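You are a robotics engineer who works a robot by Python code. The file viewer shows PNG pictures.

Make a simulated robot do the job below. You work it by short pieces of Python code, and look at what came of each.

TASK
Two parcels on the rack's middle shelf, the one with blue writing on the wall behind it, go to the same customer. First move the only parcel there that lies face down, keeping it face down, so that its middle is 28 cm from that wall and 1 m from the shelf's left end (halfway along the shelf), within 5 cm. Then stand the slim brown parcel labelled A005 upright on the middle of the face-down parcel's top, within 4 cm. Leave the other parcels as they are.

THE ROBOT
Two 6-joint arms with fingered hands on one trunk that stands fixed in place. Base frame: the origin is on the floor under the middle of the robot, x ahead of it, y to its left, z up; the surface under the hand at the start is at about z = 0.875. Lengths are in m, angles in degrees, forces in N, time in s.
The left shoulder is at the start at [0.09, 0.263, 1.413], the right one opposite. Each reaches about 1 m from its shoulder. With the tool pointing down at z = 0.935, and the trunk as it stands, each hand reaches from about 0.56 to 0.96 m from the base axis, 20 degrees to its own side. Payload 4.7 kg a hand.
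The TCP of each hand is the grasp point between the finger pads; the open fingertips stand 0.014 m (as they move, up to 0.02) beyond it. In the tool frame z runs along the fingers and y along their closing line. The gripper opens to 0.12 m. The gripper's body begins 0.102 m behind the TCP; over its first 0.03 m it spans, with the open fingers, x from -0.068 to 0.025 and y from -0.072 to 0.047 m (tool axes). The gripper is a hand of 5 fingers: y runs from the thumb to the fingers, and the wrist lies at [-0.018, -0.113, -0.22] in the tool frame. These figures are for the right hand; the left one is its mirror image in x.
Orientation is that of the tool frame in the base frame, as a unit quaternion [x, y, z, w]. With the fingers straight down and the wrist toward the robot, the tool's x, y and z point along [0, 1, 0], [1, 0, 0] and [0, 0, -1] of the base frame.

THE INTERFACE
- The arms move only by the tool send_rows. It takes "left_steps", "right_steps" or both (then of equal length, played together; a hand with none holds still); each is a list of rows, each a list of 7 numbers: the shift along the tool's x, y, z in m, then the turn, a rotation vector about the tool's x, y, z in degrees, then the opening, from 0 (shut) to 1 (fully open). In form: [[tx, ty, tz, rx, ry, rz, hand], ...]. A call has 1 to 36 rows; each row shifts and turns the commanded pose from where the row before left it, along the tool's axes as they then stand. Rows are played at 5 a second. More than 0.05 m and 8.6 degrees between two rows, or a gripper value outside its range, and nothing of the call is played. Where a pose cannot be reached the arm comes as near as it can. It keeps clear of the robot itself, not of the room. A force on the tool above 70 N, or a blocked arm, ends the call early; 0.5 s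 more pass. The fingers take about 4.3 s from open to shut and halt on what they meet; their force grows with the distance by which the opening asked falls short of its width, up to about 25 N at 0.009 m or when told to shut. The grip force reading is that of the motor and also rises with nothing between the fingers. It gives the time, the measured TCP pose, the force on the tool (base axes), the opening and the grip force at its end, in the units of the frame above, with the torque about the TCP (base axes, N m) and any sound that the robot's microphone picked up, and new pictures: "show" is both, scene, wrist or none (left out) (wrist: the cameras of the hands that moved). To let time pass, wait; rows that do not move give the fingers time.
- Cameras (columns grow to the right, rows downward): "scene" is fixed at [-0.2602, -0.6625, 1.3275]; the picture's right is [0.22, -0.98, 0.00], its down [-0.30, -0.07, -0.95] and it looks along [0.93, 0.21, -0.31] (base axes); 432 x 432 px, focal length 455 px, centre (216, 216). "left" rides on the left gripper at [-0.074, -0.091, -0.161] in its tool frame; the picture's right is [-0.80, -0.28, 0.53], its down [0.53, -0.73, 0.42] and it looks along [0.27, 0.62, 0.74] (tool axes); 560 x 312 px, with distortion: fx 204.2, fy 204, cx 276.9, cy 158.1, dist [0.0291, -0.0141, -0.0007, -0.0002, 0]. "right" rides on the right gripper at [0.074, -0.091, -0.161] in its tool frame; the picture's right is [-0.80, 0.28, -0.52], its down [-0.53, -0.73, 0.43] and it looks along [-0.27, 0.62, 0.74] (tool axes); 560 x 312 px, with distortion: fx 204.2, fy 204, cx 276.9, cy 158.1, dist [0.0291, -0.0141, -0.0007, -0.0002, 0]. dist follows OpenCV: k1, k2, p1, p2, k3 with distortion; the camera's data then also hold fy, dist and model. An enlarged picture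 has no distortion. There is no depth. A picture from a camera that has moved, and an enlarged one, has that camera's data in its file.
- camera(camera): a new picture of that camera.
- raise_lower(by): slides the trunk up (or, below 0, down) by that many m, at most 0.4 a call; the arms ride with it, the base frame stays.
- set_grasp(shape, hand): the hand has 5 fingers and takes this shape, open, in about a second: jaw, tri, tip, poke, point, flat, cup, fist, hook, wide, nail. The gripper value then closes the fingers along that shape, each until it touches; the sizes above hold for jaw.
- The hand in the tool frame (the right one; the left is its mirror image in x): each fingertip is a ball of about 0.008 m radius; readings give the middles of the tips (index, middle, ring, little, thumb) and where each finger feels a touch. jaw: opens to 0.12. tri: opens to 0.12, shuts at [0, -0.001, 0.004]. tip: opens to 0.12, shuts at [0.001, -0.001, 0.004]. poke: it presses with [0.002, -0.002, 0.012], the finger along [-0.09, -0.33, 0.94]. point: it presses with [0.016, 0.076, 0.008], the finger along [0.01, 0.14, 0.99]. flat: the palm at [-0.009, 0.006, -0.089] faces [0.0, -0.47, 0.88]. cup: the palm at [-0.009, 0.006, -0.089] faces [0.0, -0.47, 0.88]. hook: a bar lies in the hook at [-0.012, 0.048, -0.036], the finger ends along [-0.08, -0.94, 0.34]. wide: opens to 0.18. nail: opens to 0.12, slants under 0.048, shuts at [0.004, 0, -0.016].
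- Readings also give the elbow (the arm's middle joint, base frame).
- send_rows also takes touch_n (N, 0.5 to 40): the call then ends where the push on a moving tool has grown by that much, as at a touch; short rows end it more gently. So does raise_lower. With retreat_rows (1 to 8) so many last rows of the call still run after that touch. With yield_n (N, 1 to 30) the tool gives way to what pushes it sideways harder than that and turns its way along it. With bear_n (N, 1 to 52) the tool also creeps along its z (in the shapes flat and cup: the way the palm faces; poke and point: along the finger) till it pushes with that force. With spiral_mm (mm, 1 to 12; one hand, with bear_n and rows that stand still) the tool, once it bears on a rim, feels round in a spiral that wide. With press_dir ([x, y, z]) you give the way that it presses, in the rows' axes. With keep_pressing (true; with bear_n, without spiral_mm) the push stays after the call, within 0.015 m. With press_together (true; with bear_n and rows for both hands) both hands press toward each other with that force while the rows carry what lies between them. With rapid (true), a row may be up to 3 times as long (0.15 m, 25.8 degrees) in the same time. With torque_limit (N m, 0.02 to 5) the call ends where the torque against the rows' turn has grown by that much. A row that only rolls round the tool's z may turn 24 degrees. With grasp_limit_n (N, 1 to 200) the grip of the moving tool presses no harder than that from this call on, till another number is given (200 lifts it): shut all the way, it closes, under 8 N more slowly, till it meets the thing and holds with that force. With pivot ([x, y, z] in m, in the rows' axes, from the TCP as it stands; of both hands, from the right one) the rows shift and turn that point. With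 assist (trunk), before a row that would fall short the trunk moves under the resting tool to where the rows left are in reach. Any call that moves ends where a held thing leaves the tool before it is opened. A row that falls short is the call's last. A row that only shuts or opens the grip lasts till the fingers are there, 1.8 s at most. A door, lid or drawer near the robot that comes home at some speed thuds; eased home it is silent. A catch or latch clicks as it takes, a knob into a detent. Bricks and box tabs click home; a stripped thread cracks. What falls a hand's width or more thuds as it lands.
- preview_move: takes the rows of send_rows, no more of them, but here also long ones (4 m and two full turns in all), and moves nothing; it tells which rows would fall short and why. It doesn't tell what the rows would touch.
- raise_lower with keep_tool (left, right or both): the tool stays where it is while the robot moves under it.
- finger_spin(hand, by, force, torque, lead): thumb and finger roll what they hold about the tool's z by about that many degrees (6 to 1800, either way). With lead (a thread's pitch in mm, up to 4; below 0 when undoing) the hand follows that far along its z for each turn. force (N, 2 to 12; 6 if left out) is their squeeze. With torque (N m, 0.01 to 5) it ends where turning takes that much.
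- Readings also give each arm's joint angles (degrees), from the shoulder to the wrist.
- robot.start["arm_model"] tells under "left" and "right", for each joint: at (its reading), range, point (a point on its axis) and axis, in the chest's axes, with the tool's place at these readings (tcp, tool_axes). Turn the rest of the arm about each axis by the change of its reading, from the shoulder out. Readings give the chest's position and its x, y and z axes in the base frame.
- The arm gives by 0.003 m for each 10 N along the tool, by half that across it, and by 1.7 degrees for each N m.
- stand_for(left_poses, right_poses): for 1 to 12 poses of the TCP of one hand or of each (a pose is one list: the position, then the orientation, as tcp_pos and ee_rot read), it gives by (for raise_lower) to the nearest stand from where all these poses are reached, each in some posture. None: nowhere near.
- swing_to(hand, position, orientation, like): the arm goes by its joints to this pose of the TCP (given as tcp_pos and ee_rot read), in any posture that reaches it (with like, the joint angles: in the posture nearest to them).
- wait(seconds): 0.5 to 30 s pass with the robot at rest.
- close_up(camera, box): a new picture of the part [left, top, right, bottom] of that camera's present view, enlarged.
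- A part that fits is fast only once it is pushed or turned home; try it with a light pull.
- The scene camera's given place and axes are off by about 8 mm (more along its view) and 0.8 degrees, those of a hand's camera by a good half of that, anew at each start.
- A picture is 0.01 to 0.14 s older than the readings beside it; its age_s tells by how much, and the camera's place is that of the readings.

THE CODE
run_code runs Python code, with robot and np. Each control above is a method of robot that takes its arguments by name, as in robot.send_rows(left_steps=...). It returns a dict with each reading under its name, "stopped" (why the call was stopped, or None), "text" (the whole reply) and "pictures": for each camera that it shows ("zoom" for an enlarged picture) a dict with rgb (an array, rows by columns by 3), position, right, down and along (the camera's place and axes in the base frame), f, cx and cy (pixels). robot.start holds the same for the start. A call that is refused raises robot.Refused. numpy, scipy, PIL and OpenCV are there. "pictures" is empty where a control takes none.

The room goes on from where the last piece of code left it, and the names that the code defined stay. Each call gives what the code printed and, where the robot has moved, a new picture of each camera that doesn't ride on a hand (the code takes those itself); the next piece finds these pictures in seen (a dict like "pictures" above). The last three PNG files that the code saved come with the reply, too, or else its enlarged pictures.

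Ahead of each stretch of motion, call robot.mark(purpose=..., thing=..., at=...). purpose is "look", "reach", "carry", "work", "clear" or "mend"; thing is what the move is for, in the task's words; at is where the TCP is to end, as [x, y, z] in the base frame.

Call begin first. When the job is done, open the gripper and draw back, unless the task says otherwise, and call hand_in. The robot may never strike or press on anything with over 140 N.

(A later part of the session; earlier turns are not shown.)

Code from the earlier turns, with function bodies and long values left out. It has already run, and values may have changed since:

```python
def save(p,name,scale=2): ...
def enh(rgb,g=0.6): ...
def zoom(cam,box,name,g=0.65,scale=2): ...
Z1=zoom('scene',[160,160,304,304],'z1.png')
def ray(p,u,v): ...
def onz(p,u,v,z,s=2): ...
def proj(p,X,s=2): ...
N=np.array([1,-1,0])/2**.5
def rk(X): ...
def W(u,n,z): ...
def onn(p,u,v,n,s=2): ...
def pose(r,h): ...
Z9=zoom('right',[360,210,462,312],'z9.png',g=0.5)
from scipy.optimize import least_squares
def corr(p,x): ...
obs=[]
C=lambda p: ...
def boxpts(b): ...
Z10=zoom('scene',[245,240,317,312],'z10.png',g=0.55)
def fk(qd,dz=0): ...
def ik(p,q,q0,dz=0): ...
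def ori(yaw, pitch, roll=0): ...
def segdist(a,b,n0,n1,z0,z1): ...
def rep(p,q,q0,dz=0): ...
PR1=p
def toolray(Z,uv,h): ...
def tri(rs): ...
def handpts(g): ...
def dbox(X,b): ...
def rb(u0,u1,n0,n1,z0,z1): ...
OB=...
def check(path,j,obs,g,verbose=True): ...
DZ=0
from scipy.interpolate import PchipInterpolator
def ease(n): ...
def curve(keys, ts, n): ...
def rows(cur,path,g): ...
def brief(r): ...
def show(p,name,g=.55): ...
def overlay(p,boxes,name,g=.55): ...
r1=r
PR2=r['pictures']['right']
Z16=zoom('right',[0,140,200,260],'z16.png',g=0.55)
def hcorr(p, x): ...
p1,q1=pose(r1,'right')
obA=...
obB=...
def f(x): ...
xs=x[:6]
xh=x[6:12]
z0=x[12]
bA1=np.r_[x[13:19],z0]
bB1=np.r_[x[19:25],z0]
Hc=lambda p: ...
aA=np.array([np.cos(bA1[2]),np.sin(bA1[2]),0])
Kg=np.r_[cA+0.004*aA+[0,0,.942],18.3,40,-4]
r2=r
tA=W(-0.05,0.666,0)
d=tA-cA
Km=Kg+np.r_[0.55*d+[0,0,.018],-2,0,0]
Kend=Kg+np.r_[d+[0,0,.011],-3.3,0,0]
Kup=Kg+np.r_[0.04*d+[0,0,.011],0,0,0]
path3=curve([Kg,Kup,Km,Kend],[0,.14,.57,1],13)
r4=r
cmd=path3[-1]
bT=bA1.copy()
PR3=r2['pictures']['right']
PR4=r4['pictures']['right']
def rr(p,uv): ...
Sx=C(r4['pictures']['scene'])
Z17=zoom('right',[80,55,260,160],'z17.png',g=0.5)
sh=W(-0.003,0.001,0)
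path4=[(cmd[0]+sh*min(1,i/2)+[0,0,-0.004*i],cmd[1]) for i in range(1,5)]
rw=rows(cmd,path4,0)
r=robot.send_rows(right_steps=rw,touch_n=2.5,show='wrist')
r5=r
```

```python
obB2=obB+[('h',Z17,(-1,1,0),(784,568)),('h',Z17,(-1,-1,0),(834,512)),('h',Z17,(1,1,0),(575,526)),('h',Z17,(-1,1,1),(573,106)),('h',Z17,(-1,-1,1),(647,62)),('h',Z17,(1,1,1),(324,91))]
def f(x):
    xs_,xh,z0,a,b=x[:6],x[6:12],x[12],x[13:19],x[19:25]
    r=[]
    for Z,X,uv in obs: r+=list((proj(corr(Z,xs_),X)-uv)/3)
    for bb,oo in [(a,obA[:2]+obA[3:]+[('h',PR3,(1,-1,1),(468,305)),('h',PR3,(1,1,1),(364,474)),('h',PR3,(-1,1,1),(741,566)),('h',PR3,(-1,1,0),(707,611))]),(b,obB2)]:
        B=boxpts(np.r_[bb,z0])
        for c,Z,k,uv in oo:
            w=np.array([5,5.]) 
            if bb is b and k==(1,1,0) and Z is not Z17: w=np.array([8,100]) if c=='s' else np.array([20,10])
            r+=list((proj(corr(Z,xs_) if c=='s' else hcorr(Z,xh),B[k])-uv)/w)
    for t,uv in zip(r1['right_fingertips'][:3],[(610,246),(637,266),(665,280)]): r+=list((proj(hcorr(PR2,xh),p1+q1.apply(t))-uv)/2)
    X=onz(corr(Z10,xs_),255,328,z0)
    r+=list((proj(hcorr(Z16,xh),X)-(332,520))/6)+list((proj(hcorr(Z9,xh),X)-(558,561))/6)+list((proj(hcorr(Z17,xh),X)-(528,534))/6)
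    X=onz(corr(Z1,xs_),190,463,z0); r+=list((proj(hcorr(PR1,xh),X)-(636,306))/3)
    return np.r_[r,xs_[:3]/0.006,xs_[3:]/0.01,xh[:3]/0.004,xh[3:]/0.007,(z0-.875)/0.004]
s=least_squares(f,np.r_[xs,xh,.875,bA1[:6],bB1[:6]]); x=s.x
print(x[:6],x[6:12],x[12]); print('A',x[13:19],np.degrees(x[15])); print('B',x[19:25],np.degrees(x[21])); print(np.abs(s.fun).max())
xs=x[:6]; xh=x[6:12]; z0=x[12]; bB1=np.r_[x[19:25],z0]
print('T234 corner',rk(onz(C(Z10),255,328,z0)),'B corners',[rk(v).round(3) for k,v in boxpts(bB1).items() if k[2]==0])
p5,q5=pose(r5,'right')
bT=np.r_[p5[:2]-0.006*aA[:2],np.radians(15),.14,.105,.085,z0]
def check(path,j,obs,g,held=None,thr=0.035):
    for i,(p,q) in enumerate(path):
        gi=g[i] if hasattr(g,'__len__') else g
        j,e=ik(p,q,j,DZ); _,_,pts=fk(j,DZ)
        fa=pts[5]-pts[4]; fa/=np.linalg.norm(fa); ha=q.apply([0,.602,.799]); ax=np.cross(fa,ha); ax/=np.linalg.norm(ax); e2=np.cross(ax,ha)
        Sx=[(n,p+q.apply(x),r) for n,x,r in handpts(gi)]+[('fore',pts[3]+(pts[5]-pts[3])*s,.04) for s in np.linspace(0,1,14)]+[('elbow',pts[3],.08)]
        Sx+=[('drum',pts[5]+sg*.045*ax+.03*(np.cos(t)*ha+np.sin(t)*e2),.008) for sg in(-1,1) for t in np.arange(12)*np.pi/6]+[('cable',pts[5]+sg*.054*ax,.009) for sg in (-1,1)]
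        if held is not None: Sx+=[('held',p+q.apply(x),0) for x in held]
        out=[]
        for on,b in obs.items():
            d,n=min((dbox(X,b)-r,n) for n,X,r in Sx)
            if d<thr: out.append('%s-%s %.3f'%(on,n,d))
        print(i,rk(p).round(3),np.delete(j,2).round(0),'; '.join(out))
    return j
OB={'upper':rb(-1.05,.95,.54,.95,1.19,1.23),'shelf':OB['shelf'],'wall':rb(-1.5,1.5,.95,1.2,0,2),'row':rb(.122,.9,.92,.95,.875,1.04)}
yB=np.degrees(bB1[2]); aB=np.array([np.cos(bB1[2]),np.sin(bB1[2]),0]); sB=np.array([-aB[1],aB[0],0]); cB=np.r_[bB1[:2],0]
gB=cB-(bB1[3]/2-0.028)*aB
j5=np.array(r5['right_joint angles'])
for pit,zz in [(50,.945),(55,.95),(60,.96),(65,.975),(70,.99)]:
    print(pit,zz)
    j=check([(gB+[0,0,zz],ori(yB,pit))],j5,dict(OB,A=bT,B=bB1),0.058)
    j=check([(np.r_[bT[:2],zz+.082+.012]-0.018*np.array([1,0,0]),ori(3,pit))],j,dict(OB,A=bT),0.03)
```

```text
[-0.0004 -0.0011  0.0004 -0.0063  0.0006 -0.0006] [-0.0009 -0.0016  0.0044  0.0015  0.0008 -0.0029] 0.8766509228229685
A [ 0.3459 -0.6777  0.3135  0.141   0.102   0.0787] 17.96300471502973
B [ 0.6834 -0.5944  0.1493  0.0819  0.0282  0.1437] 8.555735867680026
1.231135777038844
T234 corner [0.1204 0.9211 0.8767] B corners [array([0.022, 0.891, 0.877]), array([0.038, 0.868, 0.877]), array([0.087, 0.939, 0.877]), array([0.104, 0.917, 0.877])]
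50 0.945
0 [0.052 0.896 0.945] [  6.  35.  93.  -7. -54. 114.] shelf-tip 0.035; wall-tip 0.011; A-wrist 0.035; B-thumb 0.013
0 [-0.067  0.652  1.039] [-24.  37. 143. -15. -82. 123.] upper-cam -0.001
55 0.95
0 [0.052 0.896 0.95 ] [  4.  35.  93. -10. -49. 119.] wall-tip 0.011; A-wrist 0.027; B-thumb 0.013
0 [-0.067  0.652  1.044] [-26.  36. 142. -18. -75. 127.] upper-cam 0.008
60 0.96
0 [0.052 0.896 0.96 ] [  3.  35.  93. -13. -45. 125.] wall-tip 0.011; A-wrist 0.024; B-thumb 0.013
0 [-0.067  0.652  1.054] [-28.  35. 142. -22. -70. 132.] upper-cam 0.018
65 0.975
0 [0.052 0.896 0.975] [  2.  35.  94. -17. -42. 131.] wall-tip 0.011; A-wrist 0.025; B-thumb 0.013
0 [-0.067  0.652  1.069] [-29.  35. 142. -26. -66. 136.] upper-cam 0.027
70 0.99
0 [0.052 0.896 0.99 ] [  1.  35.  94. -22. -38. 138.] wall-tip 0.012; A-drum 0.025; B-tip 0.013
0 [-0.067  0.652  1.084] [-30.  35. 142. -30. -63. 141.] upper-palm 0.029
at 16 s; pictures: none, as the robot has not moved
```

```python
def dboxv(X,b):
    cx,cy,yaw,L,Wd,H=b[:6]; z0=b[6]
    c,s=np.cos(yaw),np.sin(yaw); D=X-[cx,cy,z0+H/2]
    d=np.c_[c*D[:,0]+s*D[:,1],-s*D[:,0]+c*D[:,1],D[:,2]]; e=np.abs(d)-[L/2,Wd/2,H/2]
    return np.linalg.norm(np.maximum(e,0),axis=1)+np.minimum(e.max(1),0)
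SH=fk(j5)[2][1]
def hp(g):
    H=handpts(g); X=np.array([h[1] for h in H]); r=np.array([h[2] for h in H]); r[-2]=0.06; return X,r
def optimise(K0,K1,init,ts,gf,obsl,held=None,marg=0.03,dmin=0.35):
    tt=np.linspace(0,1,30)
    def f(x):
        keys=np.vstack([K0,x.reshape(-1,6)*[1,1,1,300,300,300],K1]); ks=PchipInterpolator(ts,keys)(tt); r=[]
        for t,k in zip(tt,ks):
            q=ori(*k[3:]); X,rad=hp(gf(t)); X=k[:3]+q.apply(X)
            for b,m in obsl:
                r.append(max(0,m-(dboxv(X,b)-rad).min())*30)
                if held is not None: r.append(max(0,0.014-dboxv(k[:3]+q.apply(held),b).min())*40)
            r.append(max(0,dmin-np.linalg.norm(X[-2]-SH))*30)
        sc=ks/[1,1,1,300,300,300]
        return np.r_[r,(np.diff(sc,axis=0)*5).ravel(),(np.diff(sc,2,axis=0)*20).ravel()]
    s=least_squares(f,(np.array(init)/[1,1,1,300,300,300]).ravel(),max_nfev=30)
    return np.vstack([K0,s.x.reshape(-1,6)*[1,1,1,300,300,300],K1])
Kp=np.r_[Kend[:2]+sh[:2],0.9425,15,40,-4]
KB=np.r_[gB+0.002*sB+[0,0,.970],yB,65,0]
KBpre=KB+np.r_[-0.06*aB+[0,0,.018],0,0,0]
init=[Kp+(KBpre-Kp)*t+[0,0,.01,0,0,0] for t in(.2,.45,.72)]
tsR=[0,.2,.45,.72,1]
gfR=lambda t: np.interp(t,[0,.55,1],[.16,.16,.10])
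keysR=optimise(Kp,KBpre,init,tsR,gfR,[(OB['upper'],.03),(bT,.025)])
print(keysR)
pathR=curve(keysR,tsR,16); gR=gfR(ease(16))
j=check(pathR,j5,dict(OB,A=bT,B=bB1),gR)
for jj in [140,142,144]:
    j2=j5.copy(); j2[3]=jj; pts=fk(j2)[2]; print(jj,np.linalg.norm(pts[5]-SH))
```

```text
[[ 0.438  -0.5079  0.9425 15.     40.     -4.    ]
 [ 0.445  -0.5421  1.0088 17.457  69.3452 -8.0671]
 [ 0.5047 -0.5839  1.0037 10.6831 67.2569 -8.1762]
 [ 0.5588 -0.5977  0.9914  8.0585 64.2713 -2.8164]
 [ 0.611  -0.6033  0.988   8.5557 65.      0.    ]]
0 [-0.052  0.672  0.954] [-24.  32. 129. -15. -63. 113.] A-pip 0.009
1 [-0.057  0.677  0.973] [-27.  34. 128. -20. -55. 123.] upper-cam 0.034; A-thumb 0.016
2 [-0.062  0.685  0.994] [-29.  35. 127. -28. -47. 137.] upper-cam 0.032; A-thumb 0.025
3 [-0.067  0.695  1.008] [-30.  36. 125. -35. -43. 148.] upper-cam 0.031; A-mcp 0.026
4 [-0.071  0.71   1.008] [-29.  37. 123. -34. -43. 150.] upper-cam 0.029; A-mcp 0.025
5 [-0.067  0.734  1.007] [-25.  38. 121. -33. -47. 148.] upper-cam 0.029; A-mcp 0.026
6 [-0.06   0.761  1.005] [-21.  37. 119. -31. -50. 146.] upper-cam 0.029; A-palm 0.024
7 [-0.051  0.78   1.002] [-18.  37. 117. -29. -52. 144.] upper-cam 0.030; A-palm 0.025
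8 [-0.042  0.796  0.997] [-15.  38. 114. -26. -52. 141.] upper-cam 0.031; A-palm 0.028
9 [-0.033  0.81   0.993] [-13.  39. 112. -22. -50. 139.] upper-cam 0.031; A-palm 0.029
10 [-0.024  0.822  0.991] [-12.  39. 110. -20. -49. 138.] upper-cam 0.032; A-palm 0.029
11 [-0.016  0.833  0.99 ] [-10.  39. 108. -19. -48. 137.] upper-cam 0.032; A-palm 0.029
12 [-0.008  0.843  0.989] [ -9.  39. 106. -18. -46. 136.] upper-cam 0.033; A-palm 0.030
13 [-0.002  0.85   0.988] [ -7.  39. 105. -17. -45. 136.] upper-cam 0.033; A-palm 0.031
14 [0.002 0.855 0.988] [ -7.  39. 104. -17. -45. 136.] upper-cam 0.034; wall-tip 0.034; A-palm 0.032
15 [0.005 0.859 0.988] [ -6.  39. 103. -16. -44. 135.] upper-cam 0.034; wall-tip 0.032; A-palm 0.033
140 0.3322552232415583
142 0.3209360900001572
144 0.3095724849130497
at 16 s; pictures: none, as the robot has not moved
```

```python
print(robot.preview_move(right_steps=[[0,0,0,0,0,0,0]])['text']); print([(Kp[:3]+ori(*Kp[3:]).apply(t)).round(4) for t in r5['right_fingertips']])
Kp[2]=0.9435
KBpre=KB+np.r_[-0.065*aB+[0,0,.014],0,0,0]
keysR=[Kp,[0.447,-0.512,0.972,15,49,-7],[0.485,-0.548,0.997,13,63,-6],[0.55,-0.593,0.990,9.5,65,-2],KBpre]
tsR=[0,.18,.44,.74,1]
pathR=curve(keysR,tsR,16); gR=np.interp(np.arange(16),[0,4,15],[.165,.165,.06])
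j=check(pathR,j5,dict(OB,A=bT,B=bB1),gR)
j=check(curve([KBpre,KB],[0,1],6),j,dict(OB,A=bT,B=bB1),.06)
qB=ori(*KB[3:]); held=np.array([qB.inv().apply(v-KB[:3]) for v in boxpts(bB1).values()])
hd=0; aP=np.array([np.cos(np.radians(hd)),np.sin(np.radians(hd)),0])
KL=KB+np.r_[-0.015*aB+[0,0,.016],0,0,0]
KP=np.r_[np.r_[bT[:2],KB[2]+.085+.014]-0.013*aP+0.003*N,hd,65,0]
init=[np.r_[W(.09,.8,.995),0,65,0],np.r_[W(.11,.69,1.01),-10,65,0],np.r_[W(.07,.655,1.07),-8,65,0]]
tsC=[0,.25,.5,.72,1]
keysC=optimise(KL,KP,init,tsC,lambda t:.03,[(OB['upper'],.03),(bT,.025)],held=held,dmin=.325)
print(keysC,[rk(k[:3]) for k in keysC])
j=check(curve(keysC,tsC,20),j,dict(OB,A=bT),.03,held=held)
```

```text
every row is in reach
right fingertips at the last pose, as now bent (base frame): [[0.459, -0.564, 0.948], [0.443, -0.565, 0.936], [0.426, -0.57, 0.927], [0.393, -0.605, 0.944], [0.426, -0.444, 0.939]]
[array([ 0.46  , -0.5645,  0.9458]), array([ 0.4436, -0.5652,  0.934 ]), array([ 0.4275, -0.5705,  0.924 ]), array([ 0.3939, -0.6053,  0.9417]), array([ 0.4271, -0.4451,  0.9355])]
0 [-0.049  0.669  0.948] [-22.  31. 129. -14. -68. 108.] A-pip 0.005
1 [-0.049  0.671  0.955] [-23.  30. 130. -16. -67. 110.] A-pip 0.005
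2 [-0.048  0.673  0.963] [-23.  30. 130. -18. -65. 113.] upper-cam 0.034; A-pip 0.008
3 [-0.046  0.678  0.972] [-23.  30. 130. -19. -63. 116.] upper-cam 0.030; A-pip 0.012
4 [-0.045  0.688  0.981] [-24.  32. 129. -21. -59. 122.] upper-cam 0.027; A-mcp 0.019
5 [-0.045  0.704  0.991] [-24.  34. 126. -23. -55. 129.] upper-cam 0.025; A-mcp 0.015
6 [-0.045  0.725  0.997] [-23.  35. 124. -25. -52. 135.] upper-cam 0.026; A-mcp 0.014
7 [-0.043  0.745  0.996] [-21.  37. 121. -25. -51. 138.] upper-cam 0.027; A-mcp 0.021
8 [-0.041  0.769  0.994] [-19.  38. 117. -24. -49. 139.] upper-cam 0.030; A-thumb 0.020
9 [-0.037  0.792  0.992] [-16.  39. 114. -22. -48. 140.] upper-cam 0.032; A-thumb 0.024
10 [-0.03  0.81  0.99] [-14.  40. 111. -21. -46. 140.] upper-cam 0.034; A-palm 0.026
11 [-0.022  0.824  0.988] [-12.  40. 109. -19. -46. 139.] upper-cam 0.035; A-palm 0.025
12 [-0.014  0.836  0.987] [-10.  40. 107. -18. -45. 138.] A-palm 0.026
13 [-0.008  0.845  0.985] [ -9.  40. 105. -18. -44. 137.] A-palm 0.028
14 [-0.002  0.852  0.985] [ -7.  39. 104. -17. -44. 136.] A-palm 0.029; B-tip 0.035
15 [0.001 0.856 0.984] [ -7.  39. 103. -17. -44. 136.] A-palm 0.029; B-tip 0.028
0 [0.006 0.859 0.983] [ -6.  39. 102. -17. -43. 135.] A-palm 0.028; B-tip 0.024
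1 [0.016 0.866 0.98 ] [ -4.  38. 100. -17. -43. 134.] A-palm 0.027; B-tip 0.016
2 [0.028 0.875 0.977] [ -2.  37.  98. -17. -43. 133.] wall-tip 0.032; A-palm 0.026; B-tip 0.013
3 [0.039 0.884 0.974] [ -0.  36.  96. -17. -42. 132.] wall-tip 0.023; A-wrist 0.024; B-tip 0.013
4 [0.049 0.89  0.971] [  1.  35.  94. -18. -41. 132.] wall-tip 0.016; A-wrist 0.021; B-tip 0.013
5 [0.054 0.894 0.97 ] [  2.  34.  93. -18. -41. 131.] wall-tip 0.012; A-wrist 0.020; B-tip 0.013
[[ 0.6555 -0.5966  0.986   8.5557 65.      0.    ]
 [ 0.5892 -0.5559  1.035   6.5242 81.7327 -0.9997]
 [ 0.5215 -0.5146  1.0651  3.5467 92.0651 -2.3897]
 [ 0.4654 -0.4937  1.0745  1.3066 86.0749 -3.3241]
 [ 0.4208 -0.5108  1.069   0.     65.      0.    ]] [array([0.0416, 0.8853, 0.986 ]), array([0.0235, 0.8098, 1.035 ]), array([0.0049, 0.7326, 1.0651]), array([-0.02  ,  0.6781,  1.0745]), array([-0.0636,  0.6588,  1.069 ])]
0 [0.04 0.88 0.99] [ -1.  36.  99. -18. -43. 134.] shelf-held 0.021; wall-held 0.024; row-held 0.034; A-palm 0.032
1 [0.038 0.872 0.996] [ -2.  36. 100. -20. -43. 137.] upper-cam 0.034; shelf-held 0.027; wall-held 0.030; A-palm 0.029
2 [0.036 0.86  1.005] [ -4.  35. 102. -24. -42. 141.] upper-cam 0.032; shelf-held 0.034; A-palm 0.027
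3 [0.032 0.847 1.014] [ -5.  34. 104. -29. -42. 145.] upper-cam 0.031; A-palm 0.026
4 [0.029 0.831 1.023] [ -7.  33. 107. -33. -41. 150.] upper-cam 0.030; A-palm 0.027
5 [0.025 0.814 1.033] [ -9.  32. 109. -39. -41. 155.] upper-cam 0.030; A-palm 0.025
6 [0.02  0.795 1.042] [-11.  30. 111. -44. -41. 159.] upper-cam 0.030; A-drum 0.025
7 [0.016 0.774 1.051] [-13.  27. 114. -51. -41. 164.] upper-cam 0.032; A-mcp 0.026
8 [0.011 0.752 1.059] [-15.  24. 116. -56. -42. 167.] upper-cam 0.032; A-mcp 0.026
9 [0.005 0.733 1.065] [-17.  22. 118. -59. -42. 168.] upper-cam 0.030; A-held 0.029
10 [-0.002  0.713  1.069] [-19.  20. 122. -58. -43. 165.] upper-cam 0.030; A-held 0.016
11 [-0.009  0.695  1.073] [-21.  19. 126. -56. -45. 160.] upper-cam 0.034; A-held 0.014
12 [-0.017  0.681  1.074] [-23.  18. 129. -53. -47. 155.] A-held 0.016
13 [-0.026  0.672  1.074] [-24.  19. 131. -50. -49. 150.] A-held 0.015
14 [-0.034  0.666  1.074] [-25.  20. 134. -46. -53. 146.] A-held 0.015
15 [-0.042  0.662  1.073] [-26.  22. 136. -41. -56. 142.] A-held 0.015
16 [-0.049  0.659  1.072] [-26.  25. 139. -36. -61. 138.] A-held 0.014
17 [-0.056  0.658  1.071] [-27.  28. 140. -32. -65. 136.] upper-cam 0.030; A-held 0.014
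18 [-0.06   0.658  1.07 ] [-27.  30. 141. -29. -68. 135.] upper-cam 0.025; A-held 0.014
19 [-0.064  0.659  1.069] [-27.  32. 142. -27. -70. 134.] upper-cam 0.021; A-held 0.014
at 16 s; pictures: scene
```

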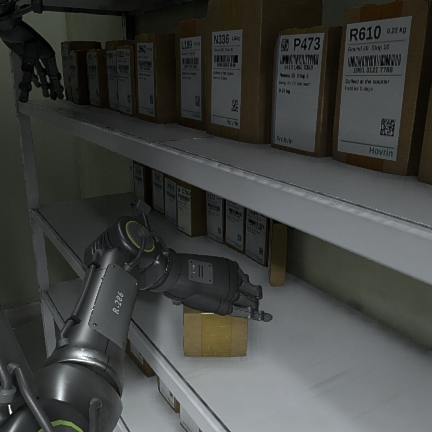

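```python
Kp[2]=0.944
keysR=[Kp,[0.447,-0.511,0.974,15,48,-7],[0.485,-0.548,0.997,13,61,-6],[0.55,-0.593,0.991,9.5,65,-2],KBpre]
pathR=curve(keysR,tsR,16)
robot.mark(purpose='clear',thing='the face-down parcel',at=list(map(float,Kp[:3])))
r=robot.send_rows(right_steps=[[0,0,0,0,0,0,0.88]],show='none'); brief(r)
if r['stopped'] is None and r['right_finger_gap']>0.145:
    robot.mark(purpose='reach',thing='the slim brown parcel labelled A005',at=list(map(float,KB[:3])))
    cmd=(Kp[:3],ori(*Kp[3:]))
    rw=rows(cmd,pathR,np.interp(np.arange(16),[0,4,14,15],[.88,.88,.34,.34]))
    r=robot.send_rows(right_steps=rw,show='both'); brief(r); r6=r; cmd=pathR[-1]
    overlay(Hc(r['pictures']['right']),[bT,bB1],'r.png'); overlay(C(r['pictures']['scene']),[bT,bB1],'s.png')
    print(cmd[0],(cmd[1].inv()*pose(r,'right')[1]).as_rotvec(degrees=True))
```

```text
t 17.7 stopped None tcp [ 0.4363 -0.5058  0.9454] [-0.0491  0.6662  0.9454] F [0.3, -1.1, -0.5] M [-0.01, 0.0, -0.01] gap 0.1582 grip 0.1
joints [-22.2, 30.3, 0.0, 129.2, -13.5, -68.1, 107.2] elbow [-0.3825  0.2898  1.0548] chest [0.0038, -0.0035, 1.4024] left [0.7085, -0.0354, 1.2639] [0.4, -0.6, 0.3]
tips [[0.0068, 0.088, -0.01], [-0.0129, 0.0876, -0.0081], [-0.033, 0.0887, -0.0118], [-0.055, 0.0927, -0.0462], [0.0004, -0.0882, -0.0082]]
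max step 0.023974621401206507 4.645315300839139
t 21.5 stopped None tcp [ 0.6045 -0.6047  0.985 ] [-0.0001  0.855   0.985 ] F [-0.6, 0.2, -0.2] M [-0.02, 0.02, -0.02] gap 0.0585 grip 0.0
joints [-6.9, 38.9, 0.0, 103.3, -17.8, -43.6, 136.2] elbow [-0.3392  0.4168  1.067 ] chest [0.0046, -0.0034, 1.401] left [0.7084, -0.0354, 1.264] [0.9, -0.7, 0.2]
tips [[0.0067, 0.0363, 0.0039], [-0.0127, 0.0398, 0.0042], [-0.032, 0.0401, -0.0007], [-0.0505, 0.0431, -0.0135], [0.0005, -0.0346, 0.0024]]
[ 0.606 -0.604  0.984] [-0.2033  0.1025 -0.1419]
at 21 s; pictures: scene, r.png, s.png
```

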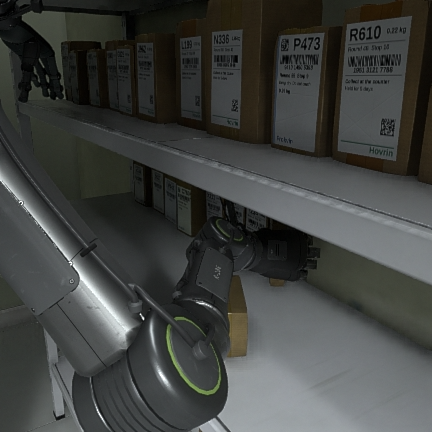

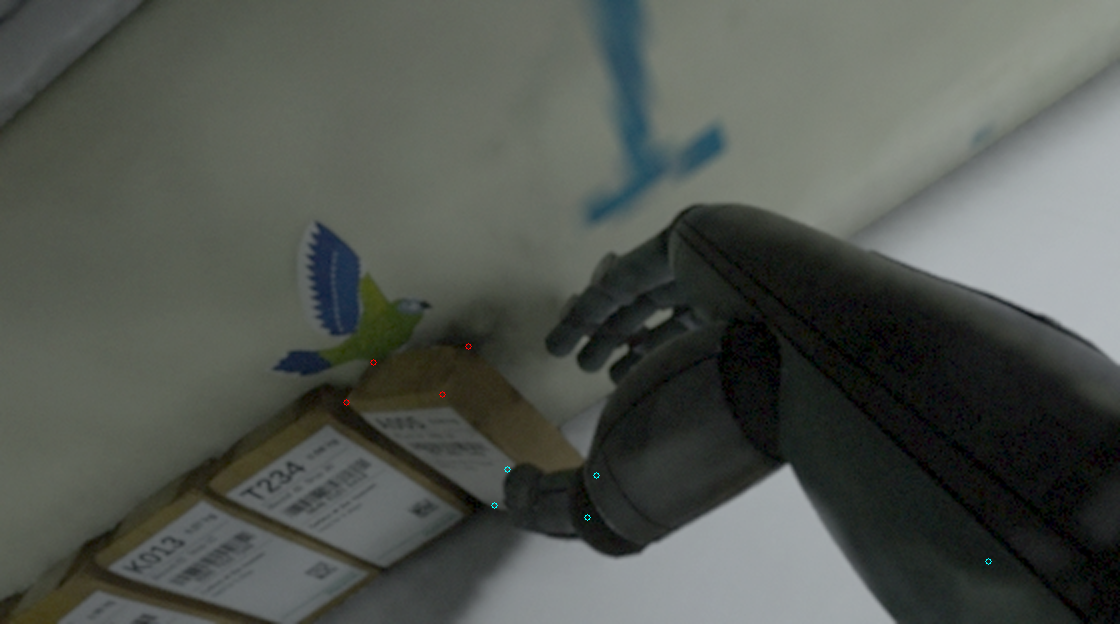

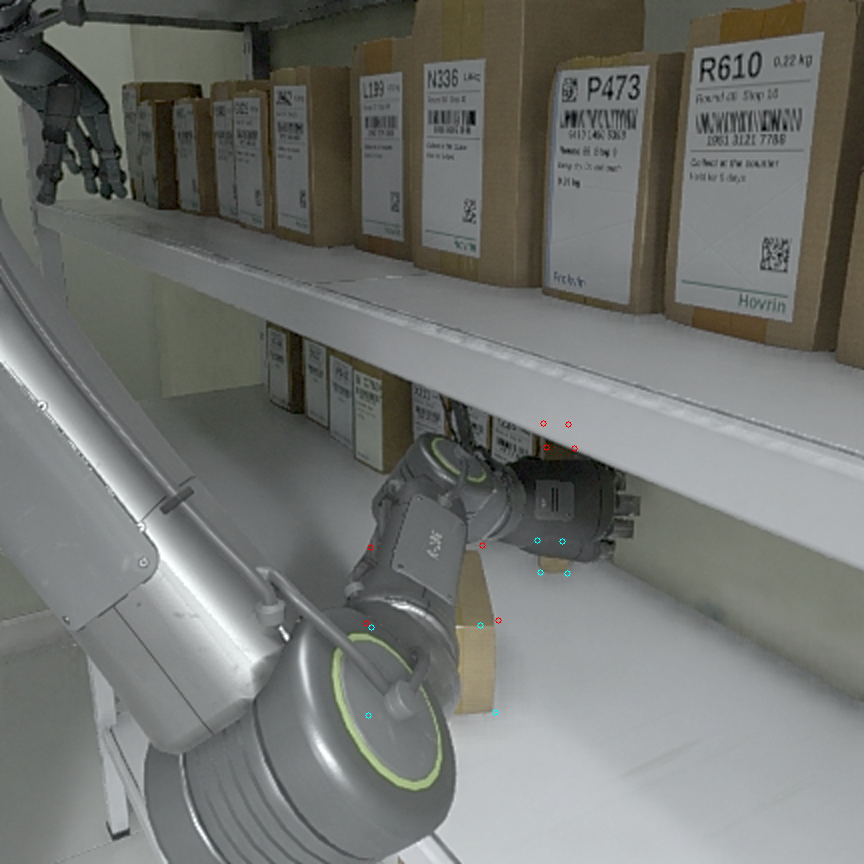

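```python
KB2=KB+np.r_[0.003*aB+0.0005*sB+[0,0,-0.002],0,0,0]
pathG=curve([KBpre,KB2],[0,1],7)
rw=rows(cmd,pathG,[.34,.34,.34,.34,.32,.30,.29])
r=robot.send_rows(right_steps=rw,show='both',grasp_limit_n=10); brief(r); r7=r; cmd=pathG[-1]
overlay(Hc(r['pictures']['right']),[bT,bB1],'r.png')
```

```text
max step 0.013645885337966223 1.987846675914698e-15
t 23.4 stopped None tcp [ 0.6709 -0.5927  0.9679] [0.0553 0.8935 0.9679] F [-0.7, -0.6, -0.3] M [-0.01, 0.04, 0.01] gap 0.0524 grip 0.0
joints [2.1, 33.9, 0.0, 93.3, -19.0, -41.0, 131.9] elbow [-0.2727  0.4387  1.0462] chest [0.0049, -0.0024, 1.4013] left [0.7085, -0.0354, 1.2639] [0.0, -0.9, -0.5]
tips [[0.0068, 0.0336, 0.0048], [-0.013, 0.0347, 0.004], [-0.033, 0.0351, -0.0002], [-0.0501, 0.0377, -0.0141], [-0.0005, -0.0361, 0.0034]]
at 23 s; pictures: scene, r.png
```

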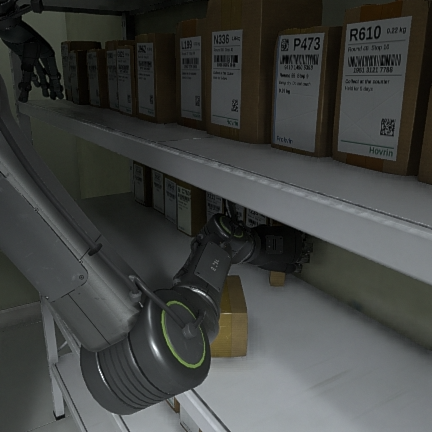

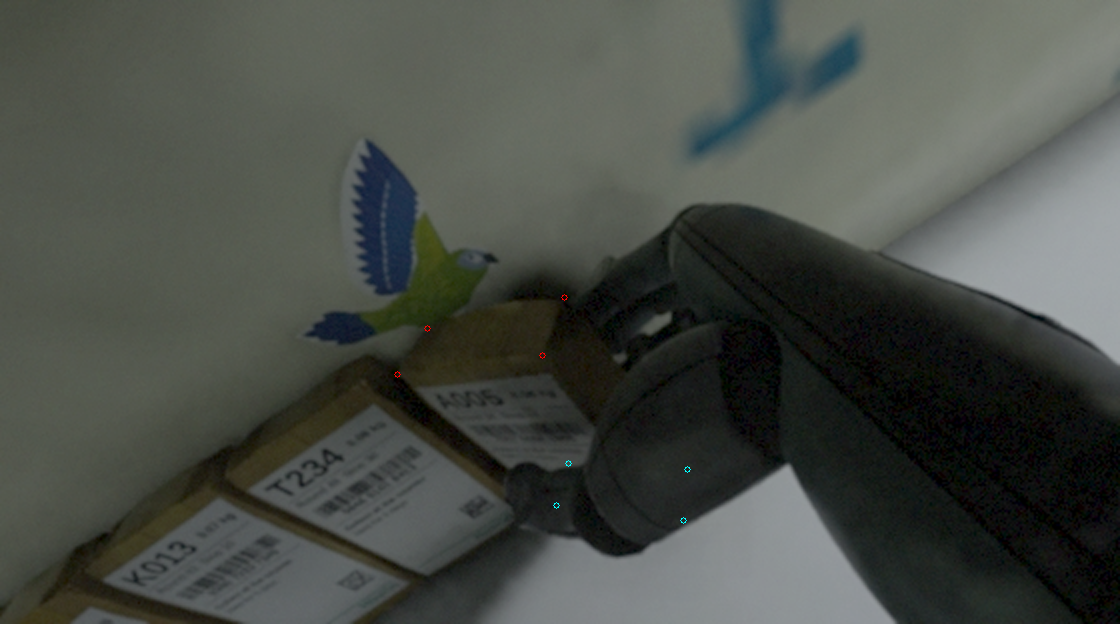

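```python
r=robot.send_rows(right_steps=[[0,0,0,0,0,0,0.0]],show='wrist',grasp_limit_n=10); brief(r); r8=r
overlay(Hc(r['pictures']['right']),[bT,bB1],'r.png')
qB=ori(*KB2[3:]); held=np.array([qB.inv().apply(v-KB2[:3]) for v in boxpts(bB1).values()])
hd=3; aP=np.array([np.cos(np.radians(hd)),np.sin(np.radians(hd)),0])
KL=KB2+np.r_[-0.012*aB+[0,0,.014],0,0,0]
KP=np.r_[np.r_[bT[:2],KB2[2]+.082+.014]-0.013*aP,hd,65,0]
keysC=[KB2,KL,np.r_[W(.03,.81,1.023),6,77,0],np.r_[W(.035,.72,1.05),0,84,0],np.r_[W(.0,.668,1.070),0,80,0],KP]
tsC=[0,.1,.32,.56,.77,1]
j=check(curve(keysC,tsC,22),np.array(r['right_joint angles']),dict(OB,A=bT),.03,held=held)
```

```text
t 25.5 stopped None tcp [ 0.6708 -0.5929  0.9676] [0.0551 0.8936 0.9676] F [-0.1, -0.9, -0.3] M [0.0, 0.04, 0.0] gap 0.0247 grip 9.9
joints [2.0, 33.9, 0.0, 93.3, -19.1, -41.0, 131.9] elbow [-0.2727  0.4387  1.0462] chest [0.0049, -0.0025, 1.4013] left [0.7086, -0.0354, 1.2639] [0.4, -0.4, 0.1]
tips [[0.0069, 0.0188, 0.0052], [-0.0131, 0.0203, 0.0055], [-0.0325, 0.0202, 0.0001], [-0.0509, 0.0177, -0.0152], [0.0009, -0.0258, 0.0038]]
right_touch: [[0.0083, 0.0127, 0.0048], [-0.0129, 0.013, 0.0045], -, [-0.0494, 0.012, -0.0131], [0.0001, -0.0192, 0.0038]]
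0 [0.055 0.895 0.97 ] [  2.  34.  93. -18. -41. 131.] shelf-held 0.004; wall-held 0.011; row-held 0.019; A-wrist 0.020
1 [0.053 0.894 0.973] [  2.  35.  94. -17. -42. 131.] shelf-held 0.007; wall-held 0.012; row-held 0.022; A-wrist 0.023
2 [0.05  0.891 0.978] [  1.  35.  95. -17. -42. 131.] shelf-held 0.011; wall-held 0.015; row-held 0.026; A-wrist 0.028
3 [0.046 0.887 0.984] [  1.  36.  97. -16. -43. 131.] shelf-held 0.017; wall-held 0.019; row-held 0.031; A-palm 0.032
4 [0.041 0.876 0.992] [ -1.  36.  99. -18. -44. 134.] upper-cam 0.033; shelf-held 0.025; wall-held 0.029; A-palm 0.031
5 [0.036 0.858 1.002] [ -4.  35. 103. -22. -44. 138.] upper-cam 0.031; shelf-held 0.033; A-palm 0.028
6 [0.033 0.835 1.013] [ -6.  34. 106. -28. -44. 143.] upper-cam 0.030; A-palm 0.027
7 [0.03  0.811 1.022] [ -9.  31. 110. -33. -44. 147.] upper-cam 0.029; A-palm 0.022
8 [0.031 0.788 1.03 ] [-10.  28. 113. -38. -45. 149.] upper-cam 0.027; A-mcp 0.023
9 [0.035 0.763 1.037] [-12.  24. 116. -43. -46. 150.] upper-cam 0.027; A-mcp 0.019
10 [0.038 0.739 1.044] [-13.  19. 119. -48. -46. 150.] upper-cam 0.025; A-pip 0.021
11 [0.035 0.719 1.05 ] [-15.  17. 122. -49. -47. 149.] upper-cam 0.022; A-pip 0.027
12 [0.026 0.703 1.058] [-17.  16. 125. -48. -47. 147.] upper-cam 0.022; A-held 0.014
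13 [0.016 0.687 1.065] [-19.  16. 129. -46. -49. 144.] upper-cam 0.026; A-held 0.007
14 [0.005 0.674 1.069] [-21.  16. 132. -44. -50. 141.] upper-cam 0.033; A-held 0.011
15 [-0.005  0.664  1.07 ] [-23.  17. 134. -42. -52. 139.] A-held 0.012
16 [-0.017  0.658  1.07 ] [-24.  19. 136. -39. -54. 137.] A-held 0.012
17 [-0.029  0.655  1.069] [-25.  22. 138. -36. -57. 136.] A-held 0.012
18 [-0.041  0.654  1.068] [-26.  26. 139. -33. -60. 135.] A-held 0.012
19 [-0.051  0.655  1.067] [-27.  29. 140. -30. -63. 135.] upper-cam 0.030; A-held 0.012
20 [-0.059  0.656  1.065] [-28.  32. 141. -27. -64. 136.] upper-cam 0.026; A-held 0.011
21 [-0.064  0.656  1.064] [-28.  34. 141. -26. -66. 136.] upper-cam 0.023; A-held 0.011
at 26 s; pictures: scene, r.png
```

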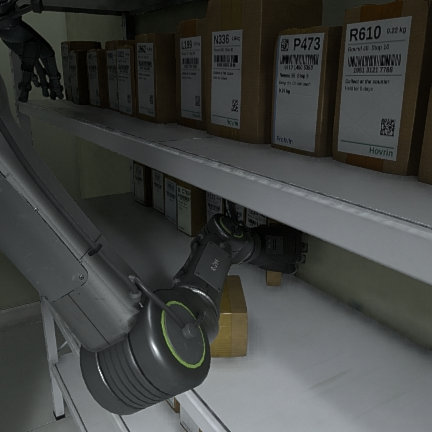

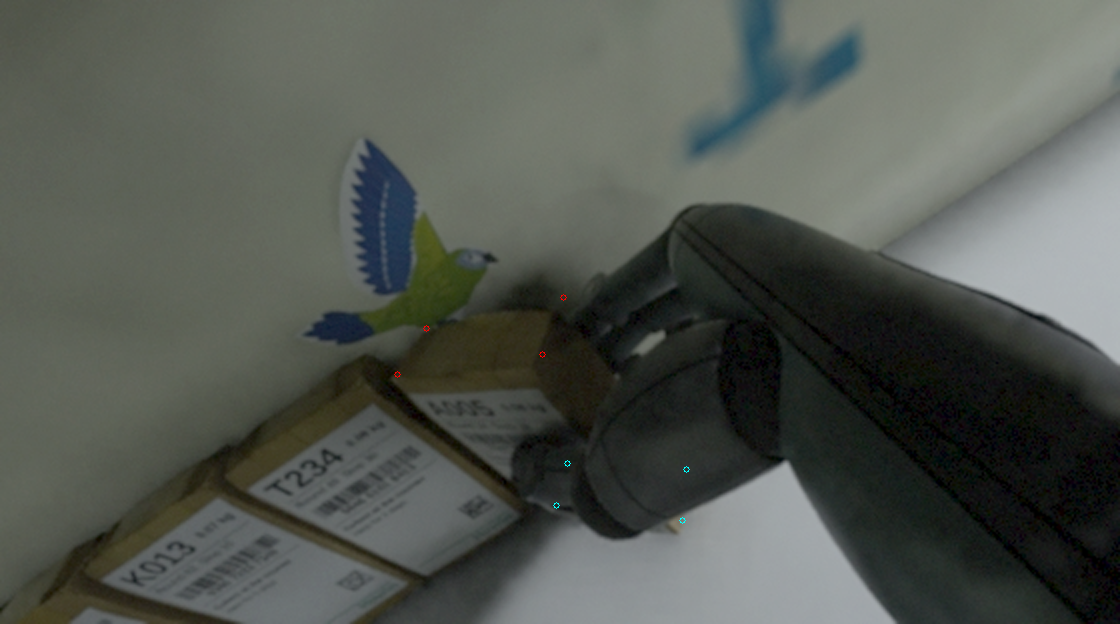

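```python
sP=np.array([-aP[1],aP[0],0])
held=held+[0,-0.003,0]
KP=np.r_[np.r_[bT[:2],KB2[2]+.082+.015]-0.012*aP-0.002*sP,hd,65,0]
keysC=[KB2,KL,np.r_[W(.036,.81,1.021),6,76,0],np.r_[W(.05,.715,1.048),0,84,0],np.r_[W(.012,.662,1.073),0,80,0],KP]
pathC=curve(keysC,tsC,22)
j=check(pathC,np.array(r['right_joint angles']),dict(OB,A=bT),.03,held=held)
rw=rows(cmd,pathC,0)
t=robot.preview_move(right_steps=rw)['text']; print(t)
mh=min(dboxv(p+q.apply(held),bT).min() for p,q in pathC); mc=min(dboxv(p+q.apply([[0.079,-0.103,-0.176]]),OB['upper']).min()-.022 for p,q in pathC); print(mh,mc)
if t.startswith('every row') and mh>0.011 and mc>0.018:
    robot.mark(purpose='carry',thing='the slim brown parcel labelled A005',at=[float(KP[0]),float(KP[1]),1.05])
    r=robot.send_rows(right_steps=rw,show='both'); brief(r); r9=r; cmd=pathC[-1]
    bH=np.r_[bT[:2],np.radians(hd),bB1[3:6],z0+.097]
    overlay(Hc(r['pictures']['right']),[bT,bH],'r.png'); overlay(C(r['pictures']['scene']),[bT,bH],'s.png')
    print(cmd[0],(cmd[1].inv()*pose(r,'right')[1]).as_rotvec(degrees=True))
```

```text
0 [0.055 0.895 0.97 ] [  2.  34.  93. -18. -41. 131.] shelf-held 0.004; wall-held 0.014; row-held 0.018; A-wrist 0.020
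1 [0.053 0.894 0.973] [  2.  35.  94. -17. -42. 131.] shelf-held 0.007; wall-held 0.015; row-held 0.021; A-wrist 0.023
2 [0.05  0.891 0.978] [  1.  35.  95. -17. -42. 131.] shelf-held 0.011; wall-held 0.017; row-held 0.025; A-wrist 0.028
3 [0.046 0.887 0.984] [  1.  36.  97. -16. -43. 131.] shelf-held 0.017; wall-held 0.022; row-held 0.030; A-palm 0.032
4 [0.042 0.876 0.992] [ -1.  36.  99. -18. -44. 133.] upper-cam 0.033; shelf-held 0.024; wall-held 0.031; A-palm 0.031
5 [0.039 0.858 1.001] [ -3.  35. 103. -21. -44. 137.] upper-cam 0.030; shelf-held 0.033; A-palm 0.028
6 [0.037 0.835 1.011] [ -6.  33. 107. -27. -44. 142.] upper-cam 0.029; A-palm 0.028
7 [0.036 0.811 1.02 ] [ -8.  31. 110. -32. -45. 145.] upper-cam 0.028; A-palm 0.022
8 [0.039 0.787 1.028] [-10.  27. 113. -37. -45. 147.] upper-cam 0.027; A-mcp 0.019
9 [0.047 0.76  1.035] [-11.  22. 116. -43. -46. 148.] upper-cam 0.028; A-mcp 0.017
10 [0.052 0.734 1.041] [-12.  17. 118. -49. -46. 148.] upper-cam 0.027; A-mcp 0.020
11 [0.05  0.714 1.048] [-14.  14. 121. -50. -46. 147.] upper-cam 0.026; A-pip 0.025
12 [0.04  0.698 1.057] [-16.  13. 125. -49. -47. 144.] upper-cam 0.025; A-held 0.025
13 [0.029 0.682 1.066] [-18.  13. 129. -47. -48. 141.] upper-cam 0.030; A-held 0.010
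14 [0.018 0.668 1.072] [-20.  13. 132. -44. -50. 138.] A-held 0.014
15 [0.007 0.658 1.073] [-22.  14. 135. -43. -52. 136.] A-held 0.015
16 [-0.007  0.653  1.073] [-23.  16. 137. -39. -54. 134.] A-held 0.015
17 [-0.021  0.652  1.072] [-25.  20. 138. -36. -57. 134.] A-held 0.015
18 [-0.036  0.653  1.07 ] [-26.  25. 140. -33. -61. 134.] A-held 0.015
19 [-0.048  0.655  1.069] [-27.  29. 140. -30. -63. 135.] upper-cam 0.031; A-held 0.014
20 [-0.058  0.657  1.067] [-28.  33. 141. -27. -65. 136.] upper-cam 0.025; A-held 0.013
21 [-0.065  0.658  1.065] [-28.  35. 141. -26. -66. 136.] upper-cam 0.021; A-held 0.012
max step 0.029003904062461856 3.66048416933564
every row is in reach
right fingertips at the last pose, as now bent (base frame): [[0.427, -0.529, 1.07], [0.419, -0.53, 1.052], [0.406, -0.531, 1.036], [0.385, -0.53, 1.026], [0.422, -0.484, 1.065]]
0.009582748157424414 0.020524205977558184
at 26 s; pictures: scene
```

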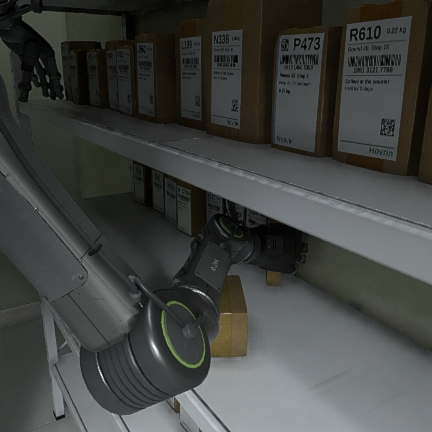

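```python
hd=1; aP=np.array([np.cos(np.radians(hd)),np.sin(np.radians(hd)),0]); sP=np.array([-aP[1],aP[0],0])
KP=np.r_[np.r_[bT[:2],KB2[2]+.082+.015]-0.014*aP-0.001*sP,hd,65,0]
keysC=[KB2,KL,np.r_[W(.036,.81,1.023),6,77,0],np.r_[W(.05,.712,1.054),0,85,0],np.r_[W(.014,.660,1.077),0,81,0],KP]
pathC=curve(keysC,tsC,22)
j=check(pathC,np.array(r['right_joint angles']),dict(OB,A=bT),.03,held=held,thr=.026)
rw=rows(cmd,pathC,0)
t=robot.preview_move(right_steps=rw)['text']; print(t)
mh=min(dboxv(p+q.apply(held),bT).min() for p,q in pathC); mc=min(dboxv(p+q.apply([[0.079,-0.103,-0.176]]),OB['upper']).min()-.022 for p,q in pathC); print(mh,mc)
if t.startswith('every row') and mh>0.011 and mc>0.018:
    robot.mark(purpose='carry',thing='the slim brown parcel labelled A005',at=[float(KP[0]),float(KP[1]),1.05])
    r=robot.send_rows(right_steps=rw,show='both'); brief(r); r9=r; cmd=pathC[-1]
    bH=np.r_[KP[:2]+0.010*aP[:2]+0.001*sP[:2],np.radians(hd),bB1[3:6],z0+.097]
    overlay(Hc(r['pictures']['right']),[bT,bH],'r.png'); overlay(C(r['pictures']['scene']),[bT,bH],'s.png')
    print(cmd[0],(cmd[1].inv()*pose(r,'right')[1]).as_rotvec(degrees=True))
```

```text
0 [0.055 0.895 0.97 ] [  2.  34.  93. -18. -41. 131.] shelf-held 0.004; wall-held 0.014; row-held 0.018; A-wrist 0.020
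1 [0.053 0.894 0.973] [  2.  35.  94. -17. -42. 131.] shelf-held 0.007; wall-held 0.015; row-held 0.021; A-wrist 0.023
2 [0.05  0.891 0.978] [  1.  35.  95. -17. -42. 131.] shelf-held 0.011; wall-held 0.017; row-held 0.025
3 [0.046 0.887 0.984] [  1.  36.  97. -16. -43. 131.] shelf-held 0.017; wall-held 0.022
4 [0.042 0.876 0.992] [ -1.  36.  99. -18. -44. 134.] shelf-held 0.025
5 [0.039 0.858 1.002] [ -3.  35. 103. -22. -44. 138.] 
6 [0.037 0.835 1.012] [ -6.  33. 106. -28. -44. 143.] 
7 [0.036 0.811 1.022] [ -8.  31. 110. -33. -44. 147.] A-palm 0.022
8 [0.039 0.787 1.031] [-10.  27. 113. -38. -45. 148.] A-mcp 0.020
9 [0.046 0.759 1.039] [-11.  22. 116. -44. -46. 149.] A-mcp 0.019
10 [0.052 0.732 1.047] [-12.  16. 119. -49. -46. 149.] upper-cam 0.025; A-mcp 0.024
11 [0.05  0.711 1.054] [-14.  14. 122. -51. -45. 147.] upper-cam 0.024
12 [0.041 0.695 1.063] [-16.  13. 125. -50. -46. 145.] A-held 0.026
13 [0.03  0.68  1.071] [-18.  13. 129. -48. -48. 141.] A-held 0.015
14 [0.02  0.666 1.076] [-20.  13. 132. -45. -49. 138.] A-held 0.018
15 [0.009 0.656 1.077] [-22.  13. 135. -43. -51. 136.] A-held 0.019
16 [-0.005  0.651  1.076] [-23.  15. 137. -40. -54. 134.] A-held 0.019
17 [-0.02   0.649  1.075] [-25.  19. 139. -37. -57. 133.] A-held 0.018
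18 [-0.035  0.65   1.072] [-26.  23. 140. -34. -61. 133.] A-held 0.017
19 [-0.048  0.652  1.07 ] [-26.  27. 141. -31. -64. 134.] A-held 0.015
20 [-0.058  0.654  1.067] [-27.  30. 141. -29. -66. 134.] A-held 0.013
21 [-0.065  0.656  1.065] [-28.  33. 141. -27. -68. 135.] upper-cam 0.024; A-held 0.012
max step 0.030196737976328516 3.990590547435374
every row is in reach
right fingertips at the last pose, as now bent (base frame): [[0.425, -0.528, 1.07], [0.416, -0.529, 1.052], [0.403, -0.529, 1.036], [0.382, -0.527, 1.026], [0.421, -0.483, 1.065]]
0.01199999999999999 0.023754534709651186
t 30.3 stopped None tcp [ 0.4159 -0.5106  1.0678] [-0.067   0.6551  1.0678] F [-0.3, 0.2, 0.1] M [-0.04, 0.03, 0.01] gap 0.0236 grip 10.0
joints [-27.6, 31.8, 0.0, 141.5, -27.5, -67.4, 134.5] elbow [-0.4125  0.2694  1.0701] chest [0.004, -0.0034, 1.4007] left [0.7084, -0.0358, 1.2639] [-0.1, 0.0, -0.3]
tips [[0.0069, 0.0188, 0.0052], [-0.0131, 0.0203, 0.0055], [-0.0331, 0.0189, 0.0001], [-0.0509, 0.0181, -0.0143], [0.0001, -0.0273, 0.004]]
right_touch: [[0.0072, 0.0136, 0.0048], [-0.0137, 0.0126, 0.0046], [-0.0329, 0.0122, -0.0001], [-0.0494, 0.0107, -0.013], [0.0, -0.0207, 0.0044]]
[ 0.4177 -0.5099  1.065 ] [-0.0541  0.0928  0.1499]
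at 30 s; pictures: scene, r.png, s.png
```

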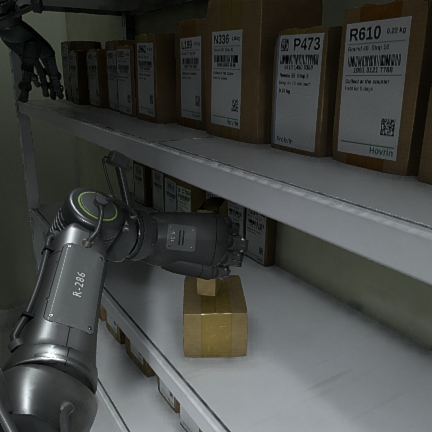

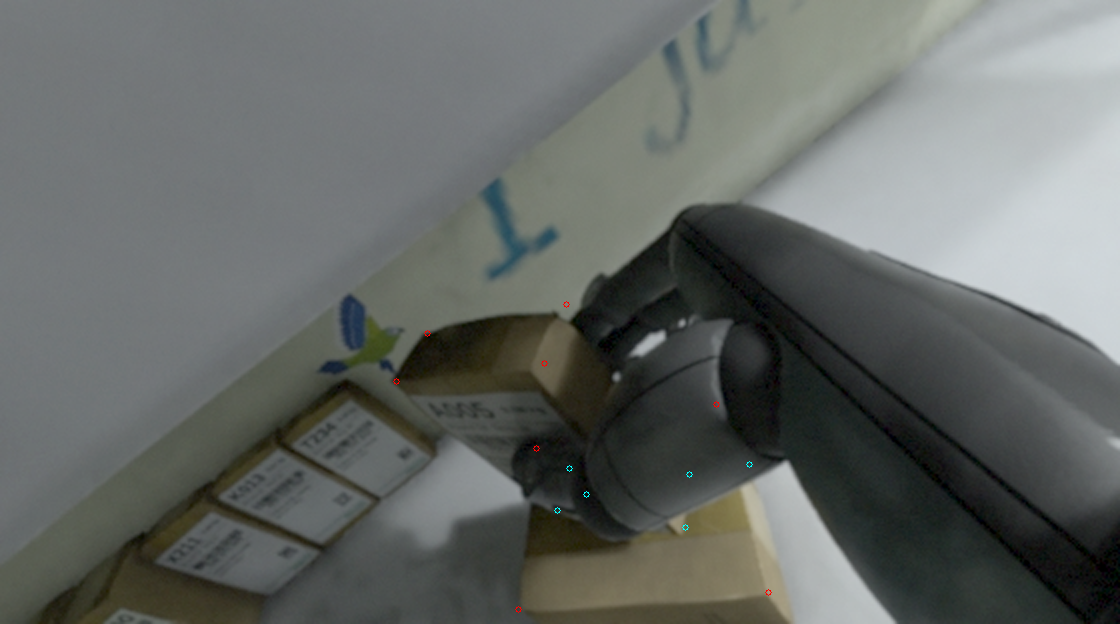

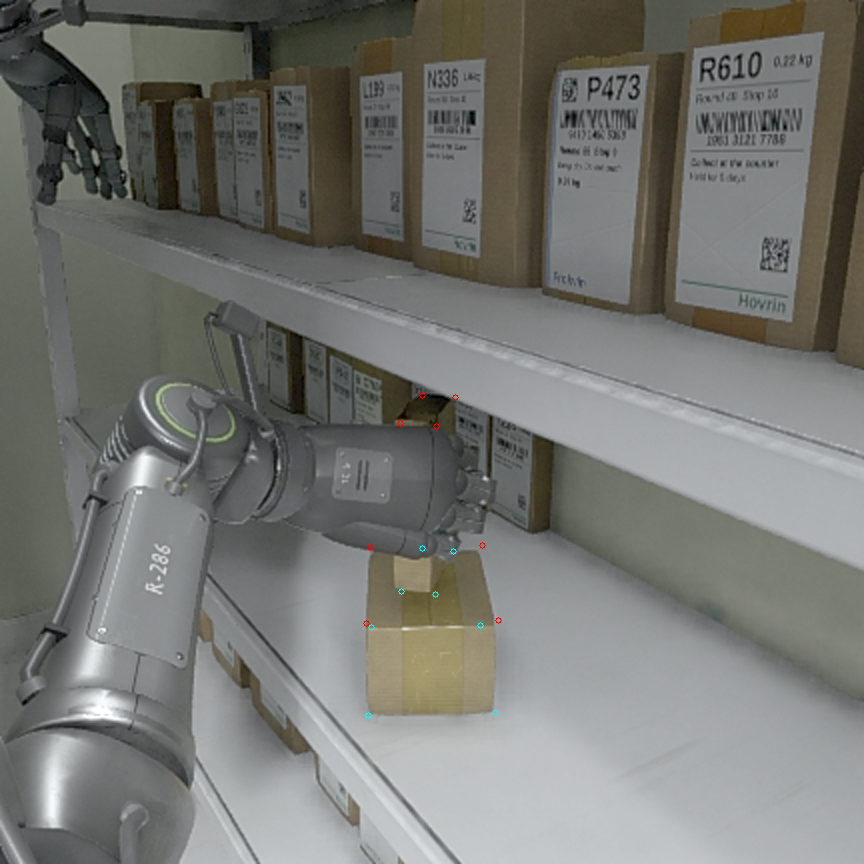

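```python
Z19=zoom('scene',[130,190,300,360],'z19.png',g=0.5)
Z20=zoom('right',[180,145,420,312],'z20.png',g=0.5)
```

```text
z19.png (432, 432, 3) {'position': array([-0.2602, -0.6625,  1.3275]), 'right': array([ 0.2187, -0.9758,  0.    ]), 'down': array([-0.2998, -0.0672, -0.9516]), 'along': array([ 0.9286,  0.2082, -0.3073]), 'f': 1156.4, 'cx': 218.5, 'cy': 66.1, 'age_s': 0.057}
z20.png (312, 560, 3) {'position': array([ 0.3008, -0.4201,  1.2032]), 'right': array([-0.8104, -0.292 , -0.508 ]), 'down': array([ 0.1493,  0.7354, -0.6609]), 'along': array([ 0.5666, -0.6114, -0.5524]), 'f': 384.5, 'cx': 237.3, 'cy': 24.6, 'age_s': 0.046}
at 30 s; pictures: z19.png, z20.png
```

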